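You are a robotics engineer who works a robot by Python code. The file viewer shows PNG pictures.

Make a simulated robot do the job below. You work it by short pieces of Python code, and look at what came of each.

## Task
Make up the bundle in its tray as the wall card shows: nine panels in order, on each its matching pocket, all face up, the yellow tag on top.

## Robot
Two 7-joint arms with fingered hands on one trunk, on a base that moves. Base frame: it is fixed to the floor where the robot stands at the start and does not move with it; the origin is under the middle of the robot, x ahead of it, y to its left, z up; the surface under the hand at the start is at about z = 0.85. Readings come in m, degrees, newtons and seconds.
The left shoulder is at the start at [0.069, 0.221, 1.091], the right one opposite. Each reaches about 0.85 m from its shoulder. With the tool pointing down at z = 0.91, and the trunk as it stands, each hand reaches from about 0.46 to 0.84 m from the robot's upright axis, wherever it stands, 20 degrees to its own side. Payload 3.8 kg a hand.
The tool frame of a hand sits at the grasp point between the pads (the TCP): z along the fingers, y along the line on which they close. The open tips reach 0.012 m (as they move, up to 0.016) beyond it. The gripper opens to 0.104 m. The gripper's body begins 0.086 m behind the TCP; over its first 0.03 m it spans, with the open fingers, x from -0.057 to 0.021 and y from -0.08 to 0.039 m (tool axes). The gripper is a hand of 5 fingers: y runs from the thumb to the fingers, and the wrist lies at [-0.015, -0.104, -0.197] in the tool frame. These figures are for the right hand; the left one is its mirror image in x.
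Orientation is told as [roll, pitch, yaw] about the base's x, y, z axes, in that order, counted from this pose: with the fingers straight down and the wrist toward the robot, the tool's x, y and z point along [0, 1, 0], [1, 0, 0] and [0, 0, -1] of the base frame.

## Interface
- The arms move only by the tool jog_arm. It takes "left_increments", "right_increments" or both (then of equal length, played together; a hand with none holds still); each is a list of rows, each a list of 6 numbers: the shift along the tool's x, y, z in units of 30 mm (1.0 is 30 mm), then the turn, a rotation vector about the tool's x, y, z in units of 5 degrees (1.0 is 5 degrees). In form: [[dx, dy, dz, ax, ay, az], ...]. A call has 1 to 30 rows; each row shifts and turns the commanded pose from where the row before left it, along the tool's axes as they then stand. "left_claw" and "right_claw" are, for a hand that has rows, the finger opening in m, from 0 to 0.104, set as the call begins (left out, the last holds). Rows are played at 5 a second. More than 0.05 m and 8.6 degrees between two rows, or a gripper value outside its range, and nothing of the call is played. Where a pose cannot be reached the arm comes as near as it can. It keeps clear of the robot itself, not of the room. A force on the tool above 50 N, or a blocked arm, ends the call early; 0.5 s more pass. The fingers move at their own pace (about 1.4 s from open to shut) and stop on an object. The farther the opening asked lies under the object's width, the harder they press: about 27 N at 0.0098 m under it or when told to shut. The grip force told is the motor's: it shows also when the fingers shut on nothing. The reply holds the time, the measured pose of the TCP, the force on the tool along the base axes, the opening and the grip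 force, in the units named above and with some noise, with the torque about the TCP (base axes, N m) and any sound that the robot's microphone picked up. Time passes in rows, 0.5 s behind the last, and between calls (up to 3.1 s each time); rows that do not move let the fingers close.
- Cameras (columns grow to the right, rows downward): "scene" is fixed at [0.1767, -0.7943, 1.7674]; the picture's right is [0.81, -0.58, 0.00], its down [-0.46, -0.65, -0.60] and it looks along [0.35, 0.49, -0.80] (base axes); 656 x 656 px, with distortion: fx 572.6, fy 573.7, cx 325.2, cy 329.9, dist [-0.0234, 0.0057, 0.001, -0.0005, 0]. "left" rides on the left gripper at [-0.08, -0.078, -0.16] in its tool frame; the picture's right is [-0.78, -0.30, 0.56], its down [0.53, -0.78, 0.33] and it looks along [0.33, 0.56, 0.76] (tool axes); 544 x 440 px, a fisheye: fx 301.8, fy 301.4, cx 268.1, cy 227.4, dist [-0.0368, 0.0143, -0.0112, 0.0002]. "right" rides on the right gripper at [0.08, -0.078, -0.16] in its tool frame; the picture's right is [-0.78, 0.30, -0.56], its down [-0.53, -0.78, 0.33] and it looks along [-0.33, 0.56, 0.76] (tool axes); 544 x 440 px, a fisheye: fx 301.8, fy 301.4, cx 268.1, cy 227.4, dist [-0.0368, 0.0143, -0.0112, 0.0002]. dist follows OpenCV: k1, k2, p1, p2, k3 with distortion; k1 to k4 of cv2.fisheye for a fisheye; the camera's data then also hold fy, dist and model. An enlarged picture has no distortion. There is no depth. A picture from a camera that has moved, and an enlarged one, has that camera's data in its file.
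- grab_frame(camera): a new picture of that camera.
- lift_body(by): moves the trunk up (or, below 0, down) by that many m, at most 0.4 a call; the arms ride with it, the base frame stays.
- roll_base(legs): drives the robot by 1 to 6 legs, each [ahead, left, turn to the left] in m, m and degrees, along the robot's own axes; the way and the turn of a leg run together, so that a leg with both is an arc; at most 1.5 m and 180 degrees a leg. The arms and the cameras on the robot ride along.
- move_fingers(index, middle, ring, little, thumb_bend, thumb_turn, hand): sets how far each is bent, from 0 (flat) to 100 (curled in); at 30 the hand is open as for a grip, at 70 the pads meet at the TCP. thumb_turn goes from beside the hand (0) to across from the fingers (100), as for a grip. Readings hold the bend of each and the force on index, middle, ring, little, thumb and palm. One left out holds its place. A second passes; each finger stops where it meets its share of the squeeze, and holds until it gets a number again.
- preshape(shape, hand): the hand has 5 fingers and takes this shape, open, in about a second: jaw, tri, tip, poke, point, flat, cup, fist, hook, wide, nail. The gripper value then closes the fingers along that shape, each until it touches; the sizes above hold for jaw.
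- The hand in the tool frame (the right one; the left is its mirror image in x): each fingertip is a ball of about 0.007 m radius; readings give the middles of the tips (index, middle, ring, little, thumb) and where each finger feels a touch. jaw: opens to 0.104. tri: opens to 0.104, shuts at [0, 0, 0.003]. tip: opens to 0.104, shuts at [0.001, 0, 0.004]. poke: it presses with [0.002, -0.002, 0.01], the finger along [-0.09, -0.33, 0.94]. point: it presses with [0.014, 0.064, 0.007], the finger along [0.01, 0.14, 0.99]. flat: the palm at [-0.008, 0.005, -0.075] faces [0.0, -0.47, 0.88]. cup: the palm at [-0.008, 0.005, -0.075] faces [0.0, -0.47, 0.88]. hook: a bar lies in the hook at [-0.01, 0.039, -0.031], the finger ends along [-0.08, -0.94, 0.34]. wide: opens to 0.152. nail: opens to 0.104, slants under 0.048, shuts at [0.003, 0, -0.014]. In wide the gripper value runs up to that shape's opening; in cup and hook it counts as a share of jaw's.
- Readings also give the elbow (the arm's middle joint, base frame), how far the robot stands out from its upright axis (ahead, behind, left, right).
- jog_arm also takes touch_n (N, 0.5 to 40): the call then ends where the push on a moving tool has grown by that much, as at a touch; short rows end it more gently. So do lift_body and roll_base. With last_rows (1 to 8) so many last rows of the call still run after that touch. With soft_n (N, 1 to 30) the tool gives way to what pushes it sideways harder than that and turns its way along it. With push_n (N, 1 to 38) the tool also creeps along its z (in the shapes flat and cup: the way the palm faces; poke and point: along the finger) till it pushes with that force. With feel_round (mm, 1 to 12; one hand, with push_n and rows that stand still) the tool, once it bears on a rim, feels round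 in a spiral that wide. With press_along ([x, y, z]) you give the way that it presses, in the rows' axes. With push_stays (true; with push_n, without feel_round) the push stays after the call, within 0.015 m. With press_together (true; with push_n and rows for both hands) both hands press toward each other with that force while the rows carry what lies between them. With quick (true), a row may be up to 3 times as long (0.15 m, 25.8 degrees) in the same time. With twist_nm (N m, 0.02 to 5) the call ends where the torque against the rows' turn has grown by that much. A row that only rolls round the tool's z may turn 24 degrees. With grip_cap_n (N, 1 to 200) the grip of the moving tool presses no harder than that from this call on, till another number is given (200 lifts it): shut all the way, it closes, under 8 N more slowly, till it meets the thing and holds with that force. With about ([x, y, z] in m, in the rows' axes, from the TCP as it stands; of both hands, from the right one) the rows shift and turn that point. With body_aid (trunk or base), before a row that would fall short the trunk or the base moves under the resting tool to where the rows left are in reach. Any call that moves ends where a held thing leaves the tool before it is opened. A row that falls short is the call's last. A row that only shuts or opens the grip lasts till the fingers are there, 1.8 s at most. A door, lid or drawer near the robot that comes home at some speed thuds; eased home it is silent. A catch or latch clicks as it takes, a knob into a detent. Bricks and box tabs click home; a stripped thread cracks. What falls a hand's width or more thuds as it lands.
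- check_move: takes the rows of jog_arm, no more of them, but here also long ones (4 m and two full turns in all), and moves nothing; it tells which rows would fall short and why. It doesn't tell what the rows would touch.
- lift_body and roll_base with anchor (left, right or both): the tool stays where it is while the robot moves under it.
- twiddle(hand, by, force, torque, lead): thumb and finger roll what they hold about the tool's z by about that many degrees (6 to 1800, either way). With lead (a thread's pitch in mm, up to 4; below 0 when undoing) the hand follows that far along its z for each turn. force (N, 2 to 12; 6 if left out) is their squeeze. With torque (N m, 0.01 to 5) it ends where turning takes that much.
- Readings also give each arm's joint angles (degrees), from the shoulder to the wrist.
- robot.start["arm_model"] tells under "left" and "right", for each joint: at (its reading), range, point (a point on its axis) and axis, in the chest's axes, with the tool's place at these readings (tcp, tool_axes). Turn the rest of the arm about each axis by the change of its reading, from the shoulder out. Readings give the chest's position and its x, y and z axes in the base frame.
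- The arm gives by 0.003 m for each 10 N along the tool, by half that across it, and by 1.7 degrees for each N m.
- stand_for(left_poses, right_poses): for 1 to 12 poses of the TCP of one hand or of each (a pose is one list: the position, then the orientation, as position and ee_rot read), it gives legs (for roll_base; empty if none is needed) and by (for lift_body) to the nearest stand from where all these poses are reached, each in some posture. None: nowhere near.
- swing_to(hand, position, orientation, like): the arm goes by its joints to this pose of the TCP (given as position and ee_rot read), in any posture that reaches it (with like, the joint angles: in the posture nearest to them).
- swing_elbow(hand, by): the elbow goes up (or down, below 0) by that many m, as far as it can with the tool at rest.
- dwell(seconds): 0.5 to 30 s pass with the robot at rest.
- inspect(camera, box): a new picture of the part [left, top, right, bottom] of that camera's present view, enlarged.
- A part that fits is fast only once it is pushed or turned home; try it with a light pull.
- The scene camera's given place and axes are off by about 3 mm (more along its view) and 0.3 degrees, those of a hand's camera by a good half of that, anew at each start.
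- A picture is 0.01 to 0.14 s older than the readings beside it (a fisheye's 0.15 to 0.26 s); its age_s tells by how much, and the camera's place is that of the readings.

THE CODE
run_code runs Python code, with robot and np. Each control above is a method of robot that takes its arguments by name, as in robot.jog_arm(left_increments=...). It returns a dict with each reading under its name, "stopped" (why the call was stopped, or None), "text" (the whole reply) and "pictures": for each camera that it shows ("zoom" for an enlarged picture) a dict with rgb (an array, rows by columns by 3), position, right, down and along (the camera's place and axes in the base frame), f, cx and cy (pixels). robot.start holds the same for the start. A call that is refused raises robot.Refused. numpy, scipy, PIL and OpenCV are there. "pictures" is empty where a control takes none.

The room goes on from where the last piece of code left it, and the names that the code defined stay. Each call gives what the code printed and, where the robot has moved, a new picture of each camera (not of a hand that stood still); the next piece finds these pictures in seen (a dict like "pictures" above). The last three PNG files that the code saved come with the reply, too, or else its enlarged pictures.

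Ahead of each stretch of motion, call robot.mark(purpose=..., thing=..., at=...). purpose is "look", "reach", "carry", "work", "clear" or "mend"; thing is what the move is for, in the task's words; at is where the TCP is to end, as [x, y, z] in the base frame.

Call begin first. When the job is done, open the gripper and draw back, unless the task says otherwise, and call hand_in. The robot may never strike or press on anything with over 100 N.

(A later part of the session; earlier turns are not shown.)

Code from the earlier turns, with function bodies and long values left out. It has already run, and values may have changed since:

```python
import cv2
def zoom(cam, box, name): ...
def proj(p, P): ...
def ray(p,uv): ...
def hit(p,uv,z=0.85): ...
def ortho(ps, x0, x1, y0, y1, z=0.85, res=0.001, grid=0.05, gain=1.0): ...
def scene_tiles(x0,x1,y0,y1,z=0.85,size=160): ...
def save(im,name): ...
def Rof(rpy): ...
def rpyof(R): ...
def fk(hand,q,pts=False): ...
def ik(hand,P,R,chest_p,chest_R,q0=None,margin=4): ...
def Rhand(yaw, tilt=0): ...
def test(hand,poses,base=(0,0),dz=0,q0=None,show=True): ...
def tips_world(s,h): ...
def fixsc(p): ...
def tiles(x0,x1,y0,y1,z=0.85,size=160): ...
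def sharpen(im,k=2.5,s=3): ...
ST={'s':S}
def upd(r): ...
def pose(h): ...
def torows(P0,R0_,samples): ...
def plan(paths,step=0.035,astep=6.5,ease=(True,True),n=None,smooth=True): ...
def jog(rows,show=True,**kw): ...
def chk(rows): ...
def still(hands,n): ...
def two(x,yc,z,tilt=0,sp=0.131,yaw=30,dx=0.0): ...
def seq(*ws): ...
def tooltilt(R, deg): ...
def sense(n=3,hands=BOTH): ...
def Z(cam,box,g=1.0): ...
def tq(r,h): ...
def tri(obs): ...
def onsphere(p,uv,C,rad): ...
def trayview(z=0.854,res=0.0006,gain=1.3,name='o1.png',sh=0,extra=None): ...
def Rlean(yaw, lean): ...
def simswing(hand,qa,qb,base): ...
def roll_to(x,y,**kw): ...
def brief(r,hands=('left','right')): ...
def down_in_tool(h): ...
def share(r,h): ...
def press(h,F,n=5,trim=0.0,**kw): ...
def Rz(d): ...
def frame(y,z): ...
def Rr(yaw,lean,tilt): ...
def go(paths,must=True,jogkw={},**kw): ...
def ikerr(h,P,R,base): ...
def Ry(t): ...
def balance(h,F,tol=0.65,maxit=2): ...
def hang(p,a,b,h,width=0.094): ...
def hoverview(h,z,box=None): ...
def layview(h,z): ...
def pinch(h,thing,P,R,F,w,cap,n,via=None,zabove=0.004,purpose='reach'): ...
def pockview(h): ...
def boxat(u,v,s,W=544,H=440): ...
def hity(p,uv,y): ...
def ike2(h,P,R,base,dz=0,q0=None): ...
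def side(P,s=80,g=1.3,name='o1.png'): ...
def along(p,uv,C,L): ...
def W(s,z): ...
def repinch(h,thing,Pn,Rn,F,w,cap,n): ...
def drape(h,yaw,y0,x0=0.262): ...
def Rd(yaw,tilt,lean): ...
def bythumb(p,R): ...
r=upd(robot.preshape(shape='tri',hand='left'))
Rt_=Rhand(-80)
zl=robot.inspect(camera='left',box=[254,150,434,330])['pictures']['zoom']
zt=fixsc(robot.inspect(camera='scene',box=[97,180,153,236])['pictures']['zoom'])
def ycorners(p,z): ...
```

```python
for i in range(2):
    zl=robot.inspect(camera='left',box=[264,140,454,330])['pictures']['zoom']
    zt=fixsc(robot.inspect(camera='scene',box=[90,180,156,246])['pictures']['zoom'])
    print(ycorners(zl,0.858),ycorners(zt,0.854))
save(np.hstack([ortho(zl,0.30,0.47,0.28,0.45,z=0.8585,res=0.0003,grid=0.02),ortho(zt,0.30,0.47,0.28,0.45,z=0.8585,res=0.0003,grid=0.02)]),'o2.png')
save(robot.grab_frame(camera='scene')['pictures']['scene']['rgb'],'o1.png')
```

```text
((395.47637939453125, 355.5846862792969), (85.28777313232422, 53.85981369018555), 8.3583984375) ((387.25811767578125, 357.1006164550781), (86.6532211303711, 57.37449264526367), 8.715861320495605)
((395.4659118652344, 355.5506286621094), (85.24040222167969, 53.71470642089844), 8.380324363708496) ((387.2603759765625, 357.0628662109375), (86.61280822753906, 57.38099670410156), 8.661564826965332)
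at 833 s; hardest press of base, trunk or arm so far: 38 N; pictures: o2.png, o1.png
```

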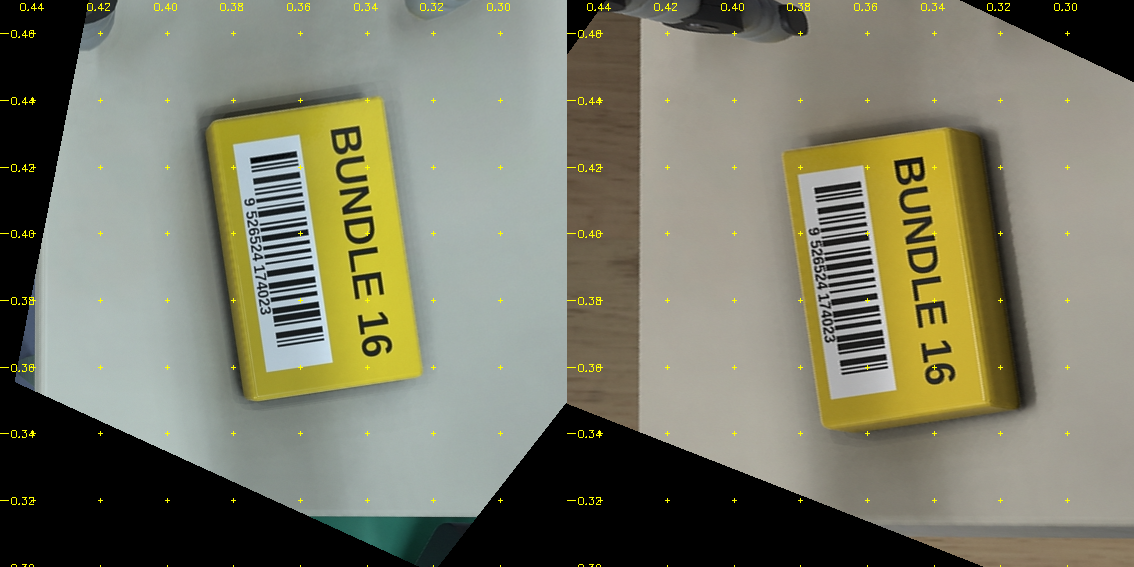

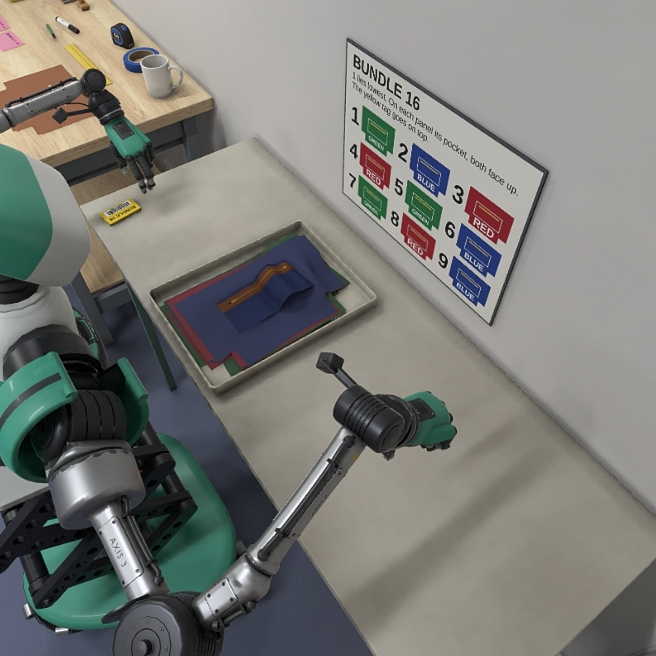

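```python
Rt_=Rhand(-81.5); Pt=np.array([0.394,0.355,0.862])
robot.mark(purpose='reach',thing='yellow tag',at=[float(v) for v in Pt])
go({'left':[(Pt+[0.008,0.004,0.03],Rt_),(Pt+[0,0,0.018],Rt_)]},step=0.02)
zl=robot.inspect(camera='left',box=[204,190,404,390])['pictures']['zoom']
print(ycorners(zl,0.858))
P1,R1=pose('left'); print([np.round(P1+R1@np.array(t),4) for t in ST['s']['left_fingertips']])
save(np.hstack([zl['rgb'],ortho(zl,0.31,0.31+0.0003*543.5,0.28,0.44,z=0.8585,res=0.0003,grid=0.02)[:544]]),'o1.png')
```

```text
t 834.2 stopped: None base [0.0462, -0.0889, -0.1]
  left [0.3938, 0.3544, 0.8804] [0.0, 0.2, -81.5] F [0.3, 0.1, -0.6] mF None w 0.0726 g 0.1
((367.0129699707031, 344.2529602050781), (84.88667297363281, 53.320316314697266), 8.341541290283203)
[array([0.3921, 0.3102, 0.876 ]), array([0.4084, 0.3129, 0.8762]), array([0.4175, 0.3644, 0.9359]), array([0.4285, 0.3676, 0.9421]), array([0.3871, 0.3981, 0.8777])]
at 834 s; hardest press of base, trunk or arm so far: 38 N; pictures: scene, left, o1.png
```

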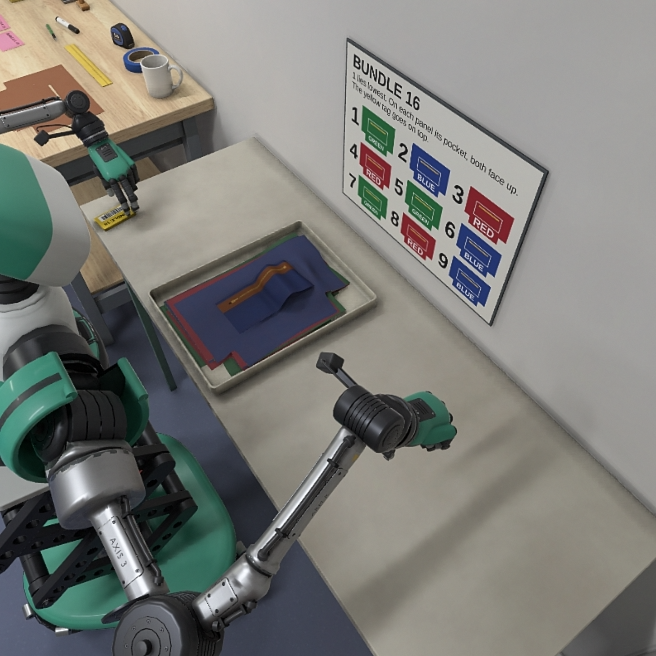

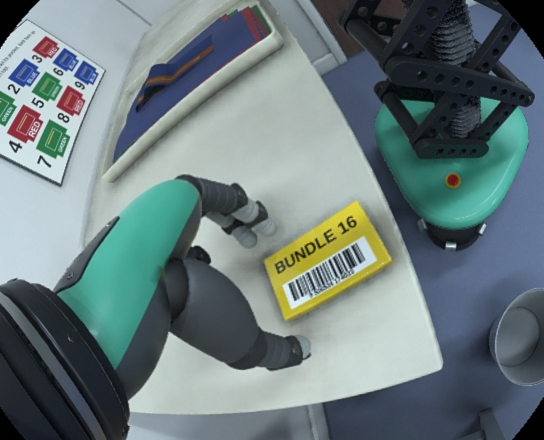

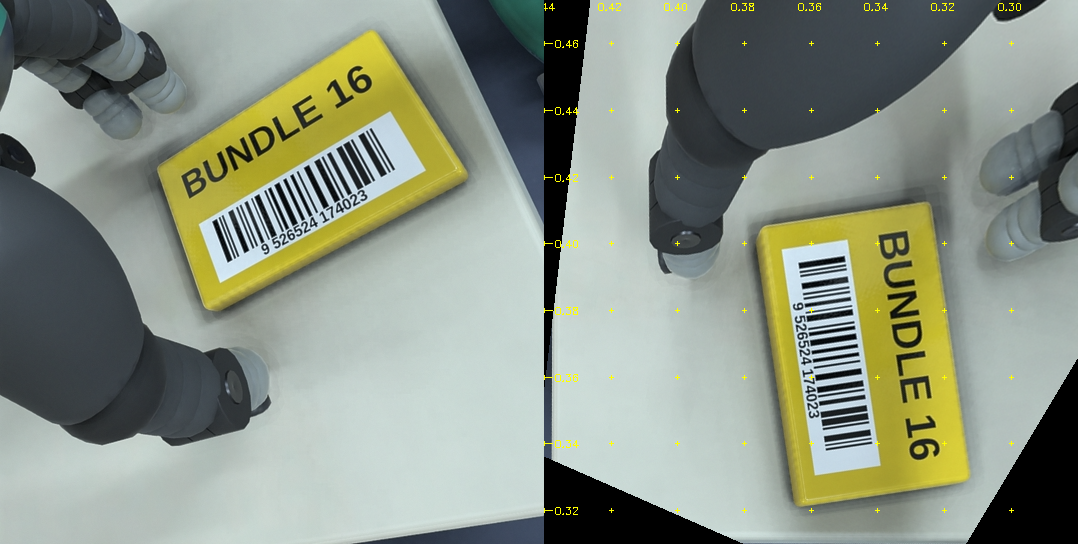

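```python
for i in range(2):
    rr=robot.inspect(camera='left',box=[224,170,424,370]); zl=rr['pictures']['zoom']
    zt=fixsc(robot.inspect(camera='scene',box=[80,185,146,251])['pictures']['zoom'])
    print(rr.get('t'),zl.get('age_s'),ycorners(zl,0.858),ycorners(zt,0.854))
save(np.hstack([ortho(zl,0.28,0.45,0.27,0.44,z=0.8585,res=0.0003,grid=0.02),ortho(zt,0.28,0.45,0.27,0.44,z=0.8585,res=0.0003,grid=0.02)]),'o2.png')
```

```text
None 0.202 ((367.0181884765625, 344.3258361816406), (84.9114990234375, 53.378196716308594), 8.493290901184082) ((364.5579528808594, 347.7497253417969), (75.74971771240234, 57.779754638671875), 8.464900970458984)
None 0.202 ((367.0030517578125, 344.3159484863281), (84.92534637451172, 53.4071159362793), 8.42832088470459) ((364.58349609375, 347.6721496582031), (75.74767303466797, 57.91313552856445), 8.491399765014648)
at 834 s; hardest press of base, trunk or arm so far: 38 N; pictures: o2.png
```

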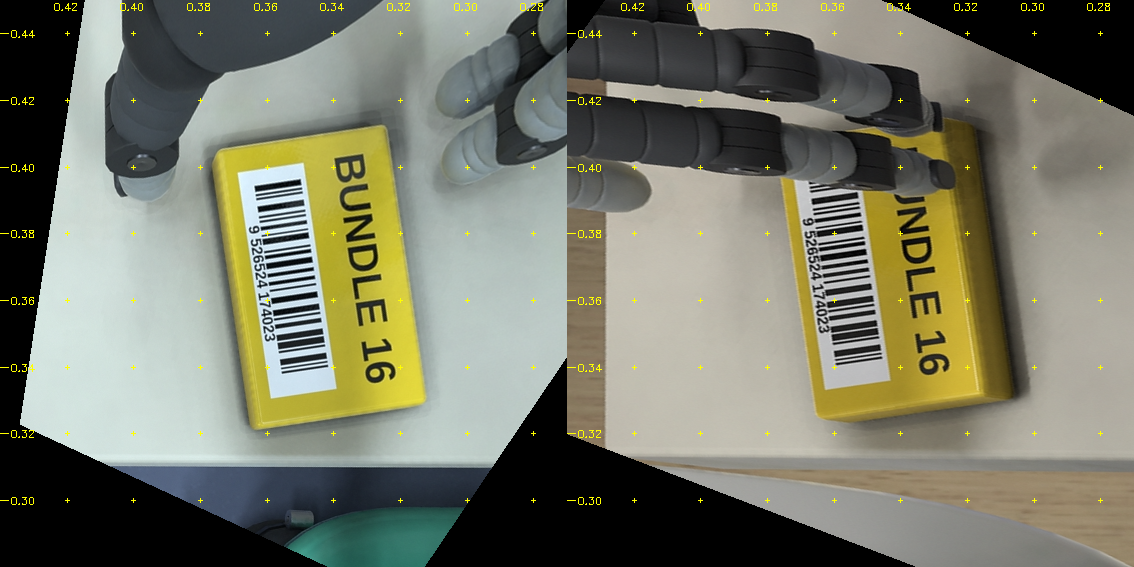

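```python
Pt=np.array([0.368,0.3445,0.862])
robot.mark(purpose='reach',thing='yellow tag',at=[float(v) for v in Pt])
go({'left':[(Pt+[0.002,0.0,0.014],Rt_),(Pt+[0,0,0.002],Rt_)]},step=0.012)
zl=robot.inspect(camera='left',box=[204,190,404,390])['pictures']['zoom']
print(ycorners(zl,0.858))
press('left',2.5,n=3)
robot.mark(purpose='work',thing='yellow tag',at=[float(v) for v in Pt])
press('left',2.5,n=6,left_claw=0.0,grip_cap_n=10)
print(ST['s']['left_finger forces'])
zl=robot.inspect(camera='left',box=[204,190,404,390])['pictures']['zoom']
zt=fixsc(robot.inspect(camera='scene',box=[80,185,146,251])['pictures']['zoom'])
save(np.hstack([zl['rgb'],cv2.resize(zt['rgb'],(544,544))]),'o1.png')
```

```text
t 835.9 stopped: None base [0.0462, -0.0889, -0.1]
  left [0.3684, 0.3446, 0.865] [0.0, 0.2, -81.5] F [-0.7, -0.2, 0.2] mF None w 0.0726 g 0.1
((367.7737121582031, 343.6560363769531), (82.26142883300781, 53.59476089477539), 8.833160400390625)
t 837.1 stopped: None base [0.0462, -0.0889, -0.1]
  left [0.3674, 0.3448, 0.8629] [0.0, 0.2, -81.5] F [-0.6, -0.5, -0.2] mF [0.2, 0.18, 0.13] w 0.0726 g 0.1
     left Fz -0.2 tau -0.015 index-thumb -0.4 N  tilt 0.20  tips [-0.0082, 0.0435, 0.0042] [-0.0002, -0.0442, 0.0029]
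t 839.8 stopped: None base [0.0462, -0.0889, -0.1]
  left [0.3674, 0.3443, 0.8625] [-0.1, 0.1, -81.6] F [0.5, 0.5, 2.7] mF [-0.27, -0.06, 2.26] w 0.0471 g 10.3
   {'left_touch': [[-0.0086, 0.0262, 0.0053], [0.0089, 0.0246, 0.004], None, None, [0.0001, -0.0282, 0.0032]]}
     left Fz 2.7 tau 0.024 index-thumb 0.9 N  tilt 0.10  tips [-0.0079, 0.0299, 0.0044] [0.0002, -0.0326, 0.0036]
[5.8, 4.7, 0.0, 0.0, 9.4, 0.1]
at 840 s; hardest press of base, trunk or arm so far: 38 N; pictures: scene, left, o1.png
```

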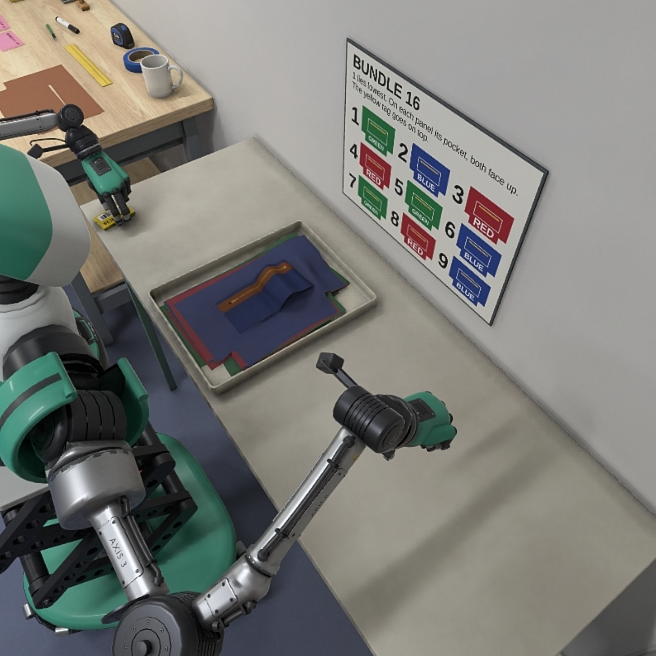

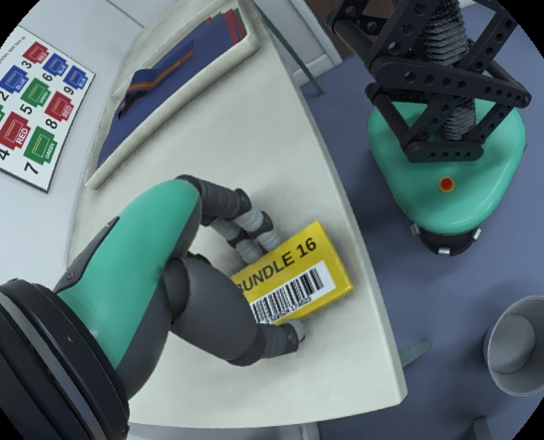

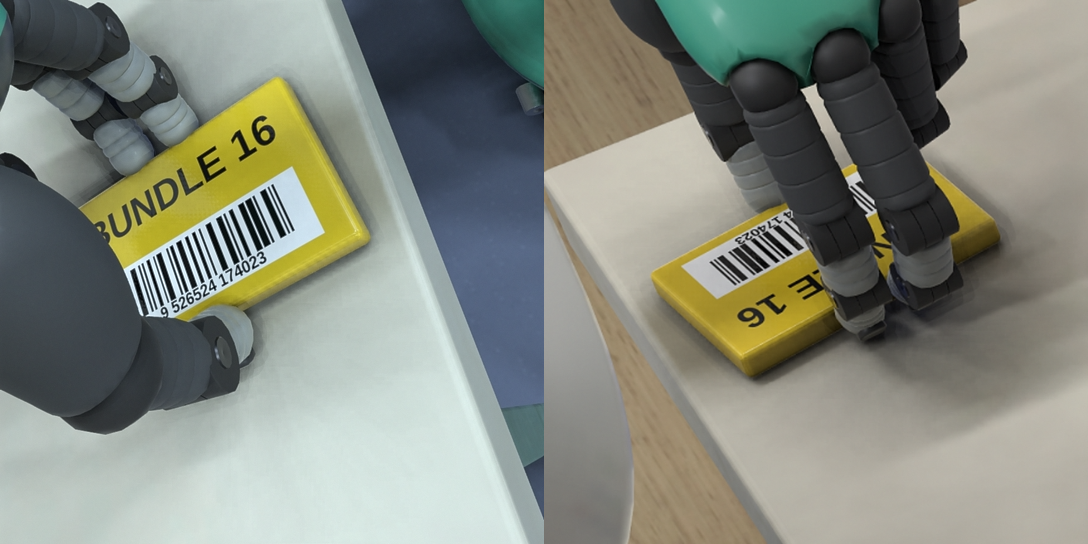

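```python
robot.mark(purpose='carry',thing='yellow tag',at=[0.535,-0.088,0.885])
P1,R1=pose('left')
go({'left':[(P1+[0.002,0,0.016],R1)]},step=0.008)
assert ST['s']['left_gripper_width']>0.04 and ST['s']['left_grasp_force']>5
Rt2=Rlean(-88,0.01)
go({'left':[((0.385,0.32,0.915),Rhand(-82)),((0.45,0.17,0.955),Rhand(-85)),((0.525,-0.04,0.955),Rt2),((0.533,-0.088,0.938),Rt2)]},step=0.032)
print(ST['s']['left_finger forces'])
zl=robot.inspect(camera='left',box=[204,130,504,430])['pictures']['zoom']
zs=fixsc(robot.inspect(camera='scene',box=[205,225,325,345])['pictures']['zoom'])
save(np.hstack([np.clip(zl['rgb']*1.4,0,255).astype(np.uint8),cv2.resize(np.clip(zs['rgb']*1.7,0,255).astype(np.uint8),(544,544))]),'o1.png')
```

```text
t 841.1 stopped: None base [0.0462, -0.0889, -0.1]
  left [0.3695, 0.3452, 0.8778] [0.0, 0.2, -81.5] F [0.3, -0.7, -0.5] mF None w 0.0471 g 10.2
   {'left_touch': [[-0.0088, 0.0255, 0.004], [0.0092, 0.025, 0.0043], None, None, [-0.0002, -0.0259, 0.0027]]}
t 845.1 stopped: None base [0.0462, -0.0889, -0.1]
  left [0.5347, -0.0893, 0.9407] [0.1, -0.3, -88.0] F [0.0, -1.2, 0.0] mF None w 0.0468 g 10.5
   {'left_touch': [[-0.009, 0.0244, 0.0041], [0.0095, 0.0249, 0.0039], None, None, [-0.0005, -0.0262, 0.0031]]}
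[4.5, 4.5, 0.0, 0.0, 9.3, 0.0]
at 845 s; hardest press of base, trunk or arm so far: 38 N; pictures: scene, left, o1.png
```

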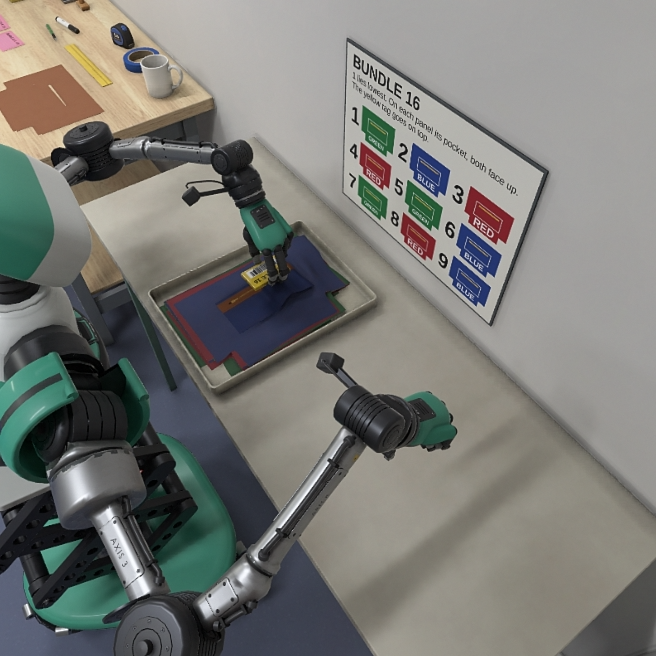

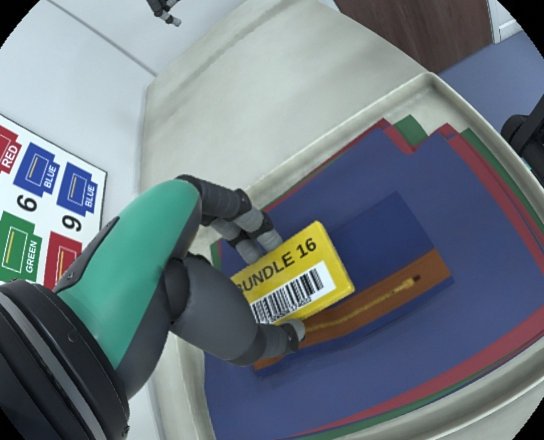

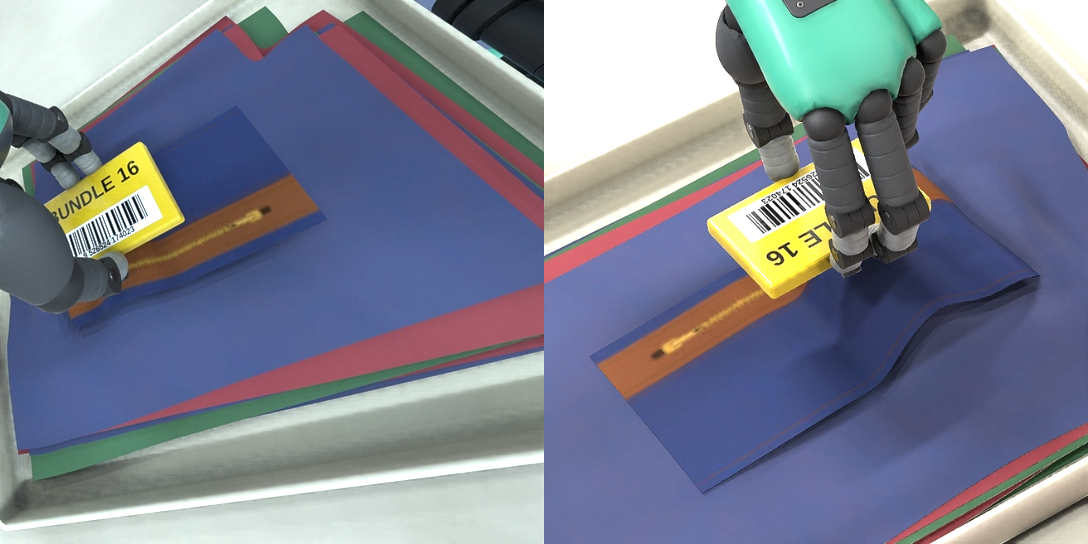

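```python
robot.mark(purpose='carry',thing='yellow tag',at=[0.541,-0.088,0.881])
go({'left':[((0.534,-0.088,0.912),Rt2),((0.540,-0.088,0.892),Rt2)]},step=0.011)
go({'left':[((0.541,-0.088,0.880),Rt2)]},step=0.003,jogkw={'touch_n':2.0})
zl=robot.inspect(camera='left',box=[204,130,504,430])['pictures']['zoom']
zs=fixsc(robot.inspect(camera='scene',box=[205,225,325,345])['pictures']['zoom'])
save(np.hstack([np.clip(zl['rgb']*1.4,0,255).astype(np.uint8),cv2.resize(np.clip(zs['rgb']*1.7,0,255).astype(np.uint8),(544,544))]),'o1.png')
```

```text
t 847.0 stopped: None base [0.0462, -0.0889, -0.1]
  left [0.5388, -0.0864, 0.8901] [-0.2, 0.0, -88.0] F [0.7, 0.3, -0.3] mF None w 0.0468 g 10.2
   {'left_touch': [[-0.0089, 0.0247, 0.0042], [0.0087, 0.0241, 0.0038], None, None, [-0.0004, -0.0272, 0.0031]]}
t 848.5 stopped: None base [0.0462, -0.0889, -0.1]
  left [0.54, -0.0883, 0.882] [0.4, 0.0, -88.0] F [-0.7, 0.0, 0.5] mF None w 0.0469 g 9.6
   {'left_touch': [[-0.0086, 0.0252, 0.0046], [0.009, 0.024, 0.0042], None, None, [-0.0001, -0.027, 0.0029]]}
at 848 s; hardest press of base, trunk or arm so far: 38 N; pictures: scene, left, o1.png
```

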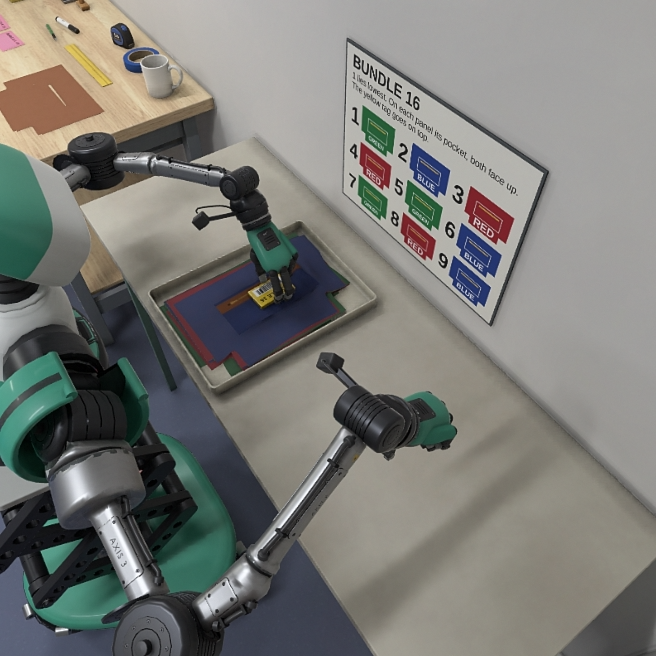

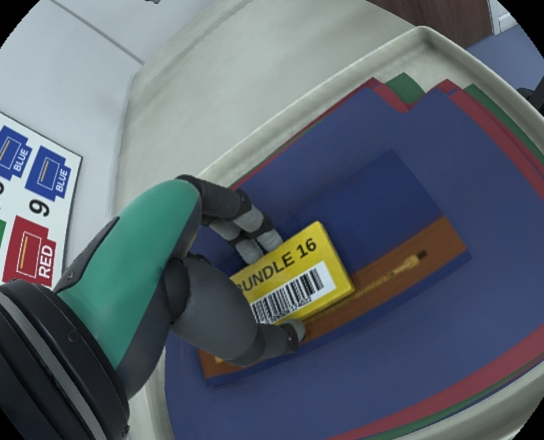

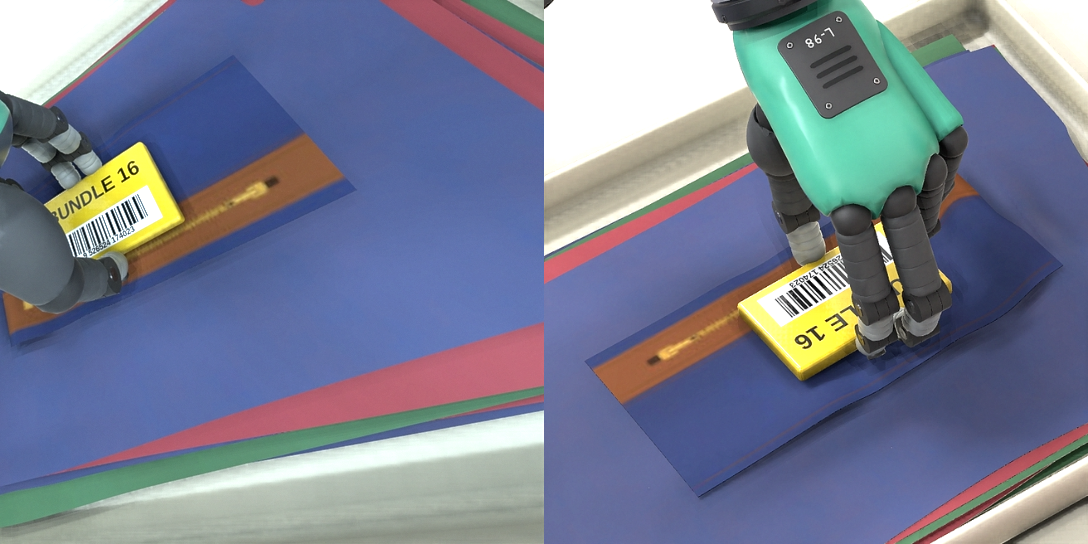

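```python
robot.mark(purpose='clear',thing='yellow tag',at=[0.50,0.22,1.02])
P1,R1=pose('left')
jog({'left':[[0.]*6]*2},left_claw=0.066)
go({'left':[(P1+[0,0,0.012],R1),(P1+[0,0.0,0.045],R1)]},step=0.015)
go({'left':[((0.535,-0.05,0.975),Rhand(-80)),((0.52,0.09,1.015),Rhand(-55)),((0.50,0.24,1.02),Rhand(-30))]},step=0.04,astep=7,jogkw={'left_claw':0.09})
T=trayview(z=0.868,gain=1.5,name='o1.png')
zs=fixsc(robot.inspect(camera='scene',box=[205,225,325,345])['pictures']['zoom'])
save(sharpen(np.clip(zs['rgb']*1.7,0,255).astype(np.uint8),1),'o2.png')
```

```text
t 849.6 stopped: None base [0.0462, -0.0889, -0.1]
  left [0.5402, -0.0883, 0.8816] [0.4, 0.0, -88.0] F [0.4, -0.5, 0.9] mF [-0.11, -0.03, 0.23] w 0.0658 g 0.0
t 851.1 stopped: None base [0.0462, -0.0889, -0.1]
  left [0.5419, -0.0879, 0.9267] [0.5, 0.0, -88.0] F [0.5, 0.5, 1.0] mF None w 0.0664 g 0.1
t 853.8 stopped: None base [0.0462, -0.0889, -0.1]
  left [0.4992, 0.2387, 1.0201] [-0.2, 0.3, -30.0] F [-0.7, 0.3, 1.0] mF None w 0.0897 g 0.0
at 854 s; hardest press of base, trunk or arm so far: 38 N; pictures: scene, left, o1.png, o2.png
```

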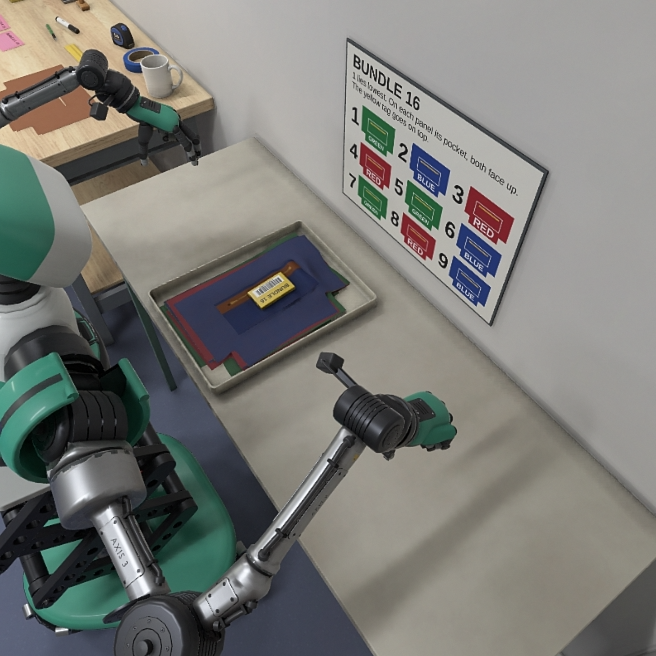

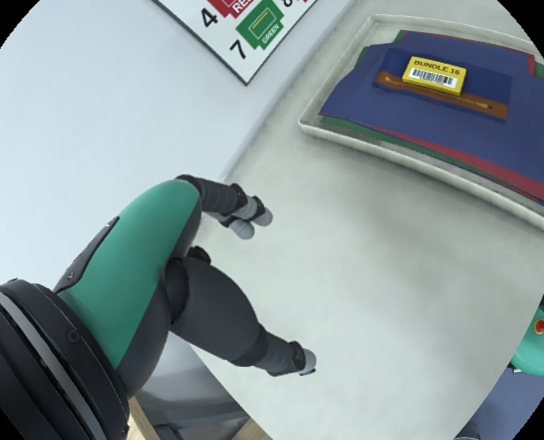

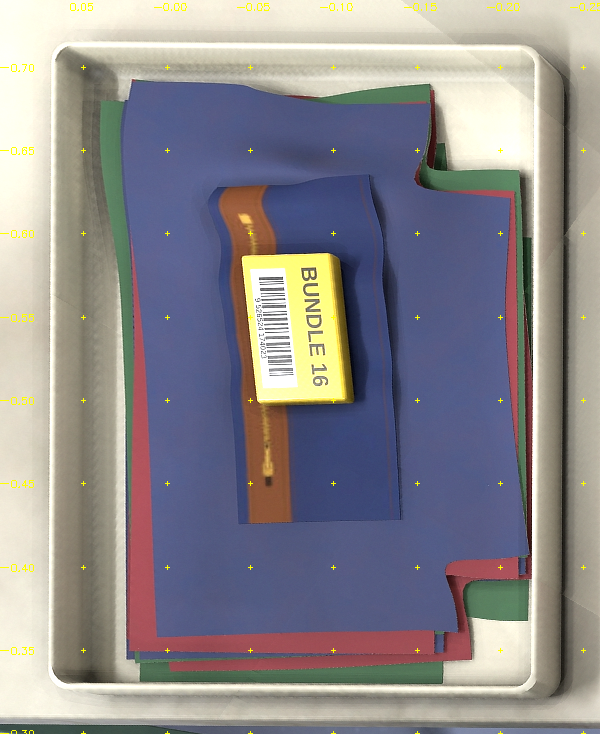

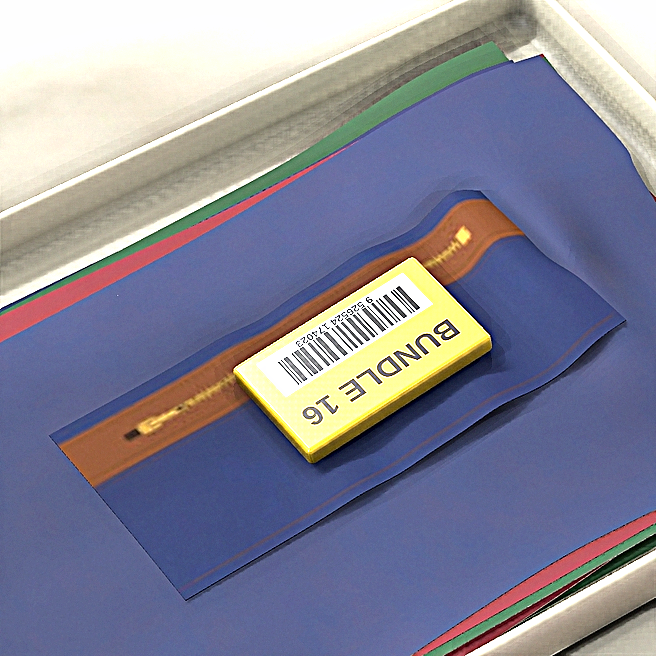

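```python
z0=fixsc(robot.inspect(camera='scene',box=[235,255,305,325])['pictures']['zoom']); a=ycorners(z0,0.876)
r=upd(robot.dwell(seconds=2.0)); brief(r)
z1=fixsc(robot.inspect(camera='scene',box=[235,255,305,325])['pictures']['zoom']); print(a,ycorners(z1,0.876))
now=robot.grab_frame(camera='scene')['pictures']['scene']['rgb']
save(np.hstack([robot.start['pictures']['scene']['rgb'],now]),'o1.png')
save(Z('scene',[300,30,600,330],1.0),'o2.png')
save(np.hstack([Z('left',[300,0,480,180],1.5),cv2.resize(Z('scene',[170,290,290,410],1.7),(544,544))]),'o3.png')
```

```text
t 855.8 stopped: None base [0.0462, -0.0889, -0.1]
  left [0.499, 0.2383, 1.0198] [-0.2, 0.3, -30.0] F [0.8, 0.9, 0.1] mF [-0.02, 0.05, -0.23] w 0.0897 g 0.2
  right [0.4993, -0.5519, 1.0011] [0.0, 0.3, 0.1] F [-1.1, 0.2, -0.7] mF [0.01, 0.11, -0.14] w 0.0601 g 0.0
((539.93798828125, -83.0216293334961), (91.47686767578125, 54.97170639038086), 5.291618347167969) ((540.046630859375, -83.04827880859375), (90.19104766845703, 56.82533264160156), 4.045398235321045)
at 856 s; hardest press of base, trunk or arm so far: 38 N; pictures: scene, o1.png, o2.png, o3.png
```

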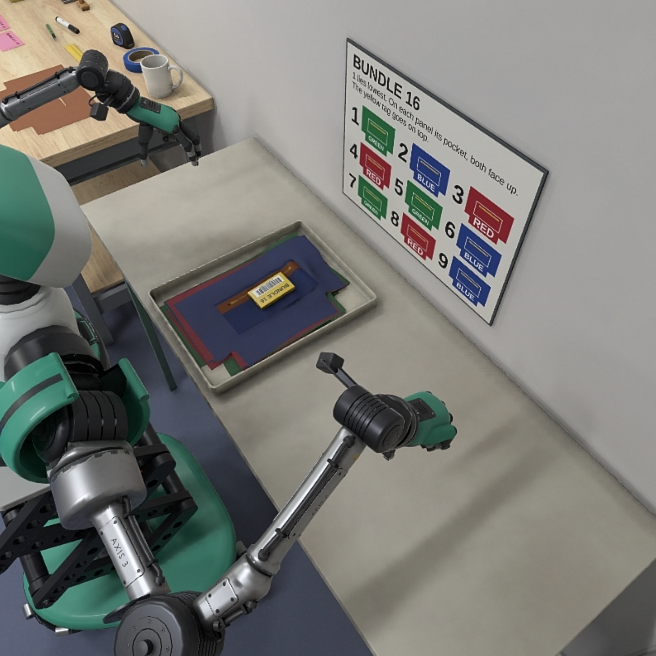

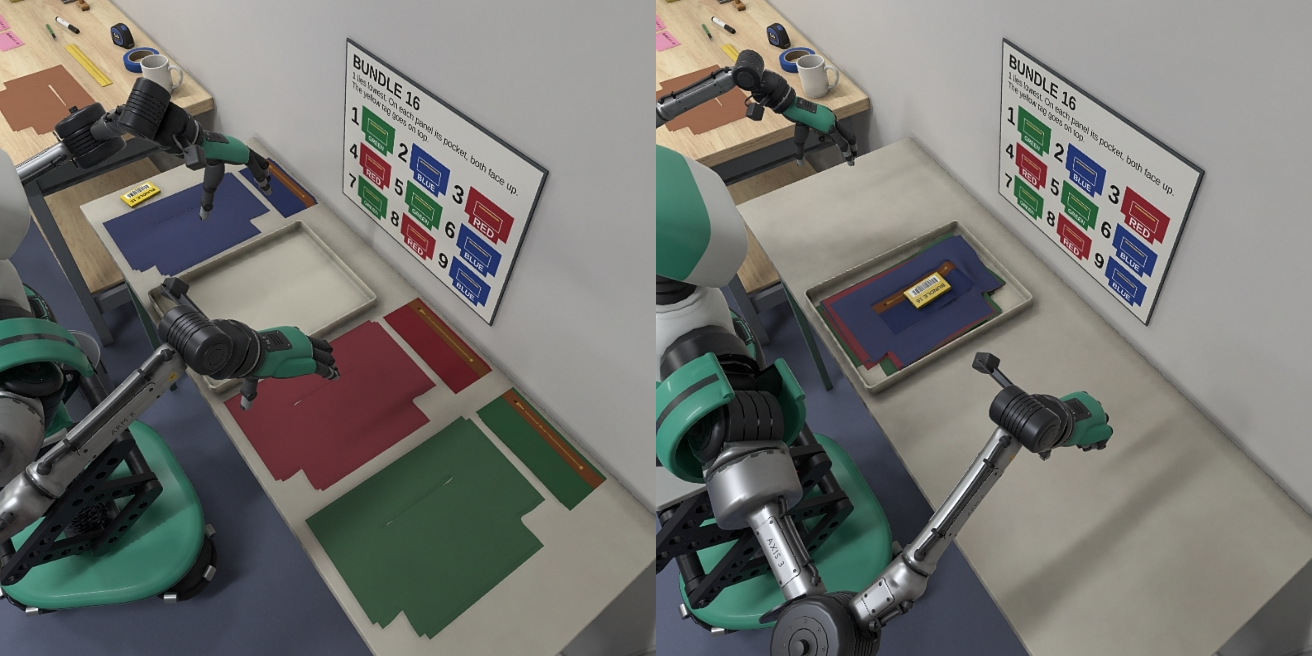

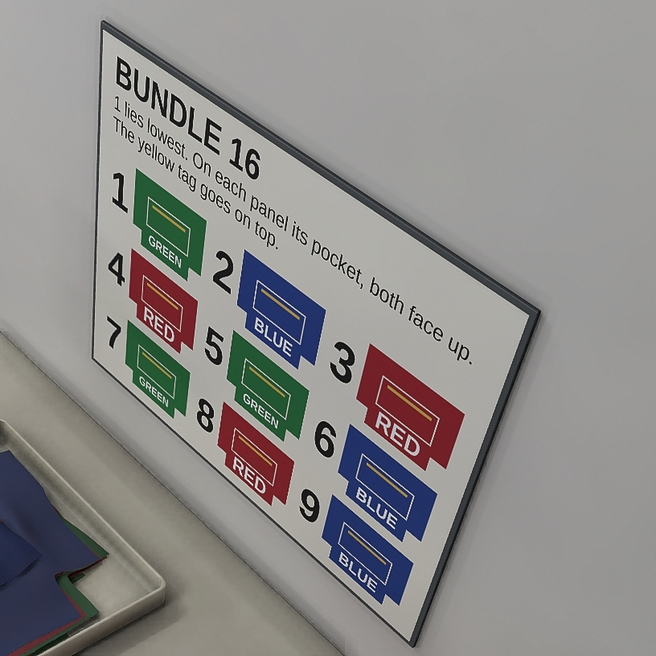

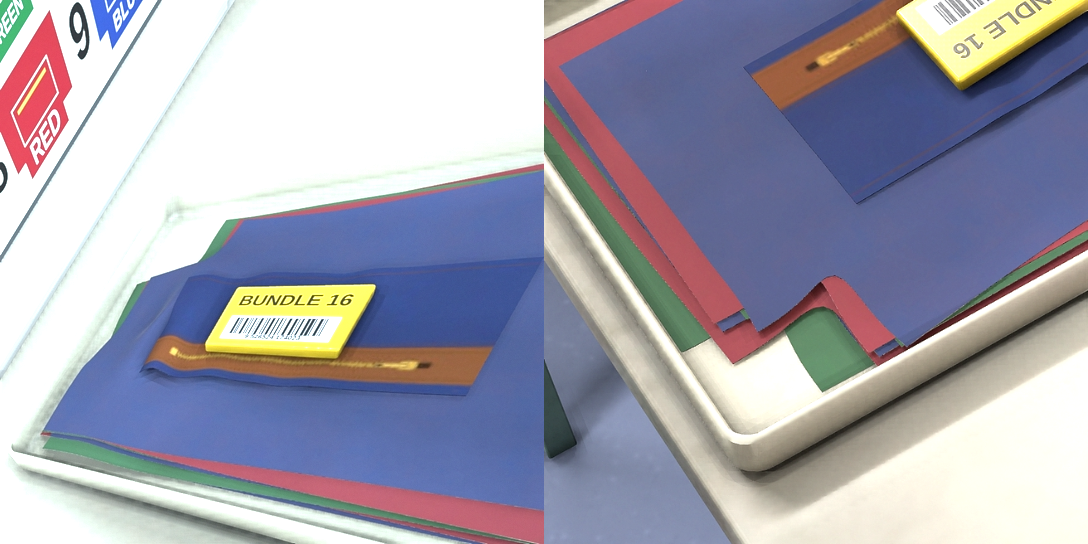

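Request:
hand_in()

```text
Handed in.
```

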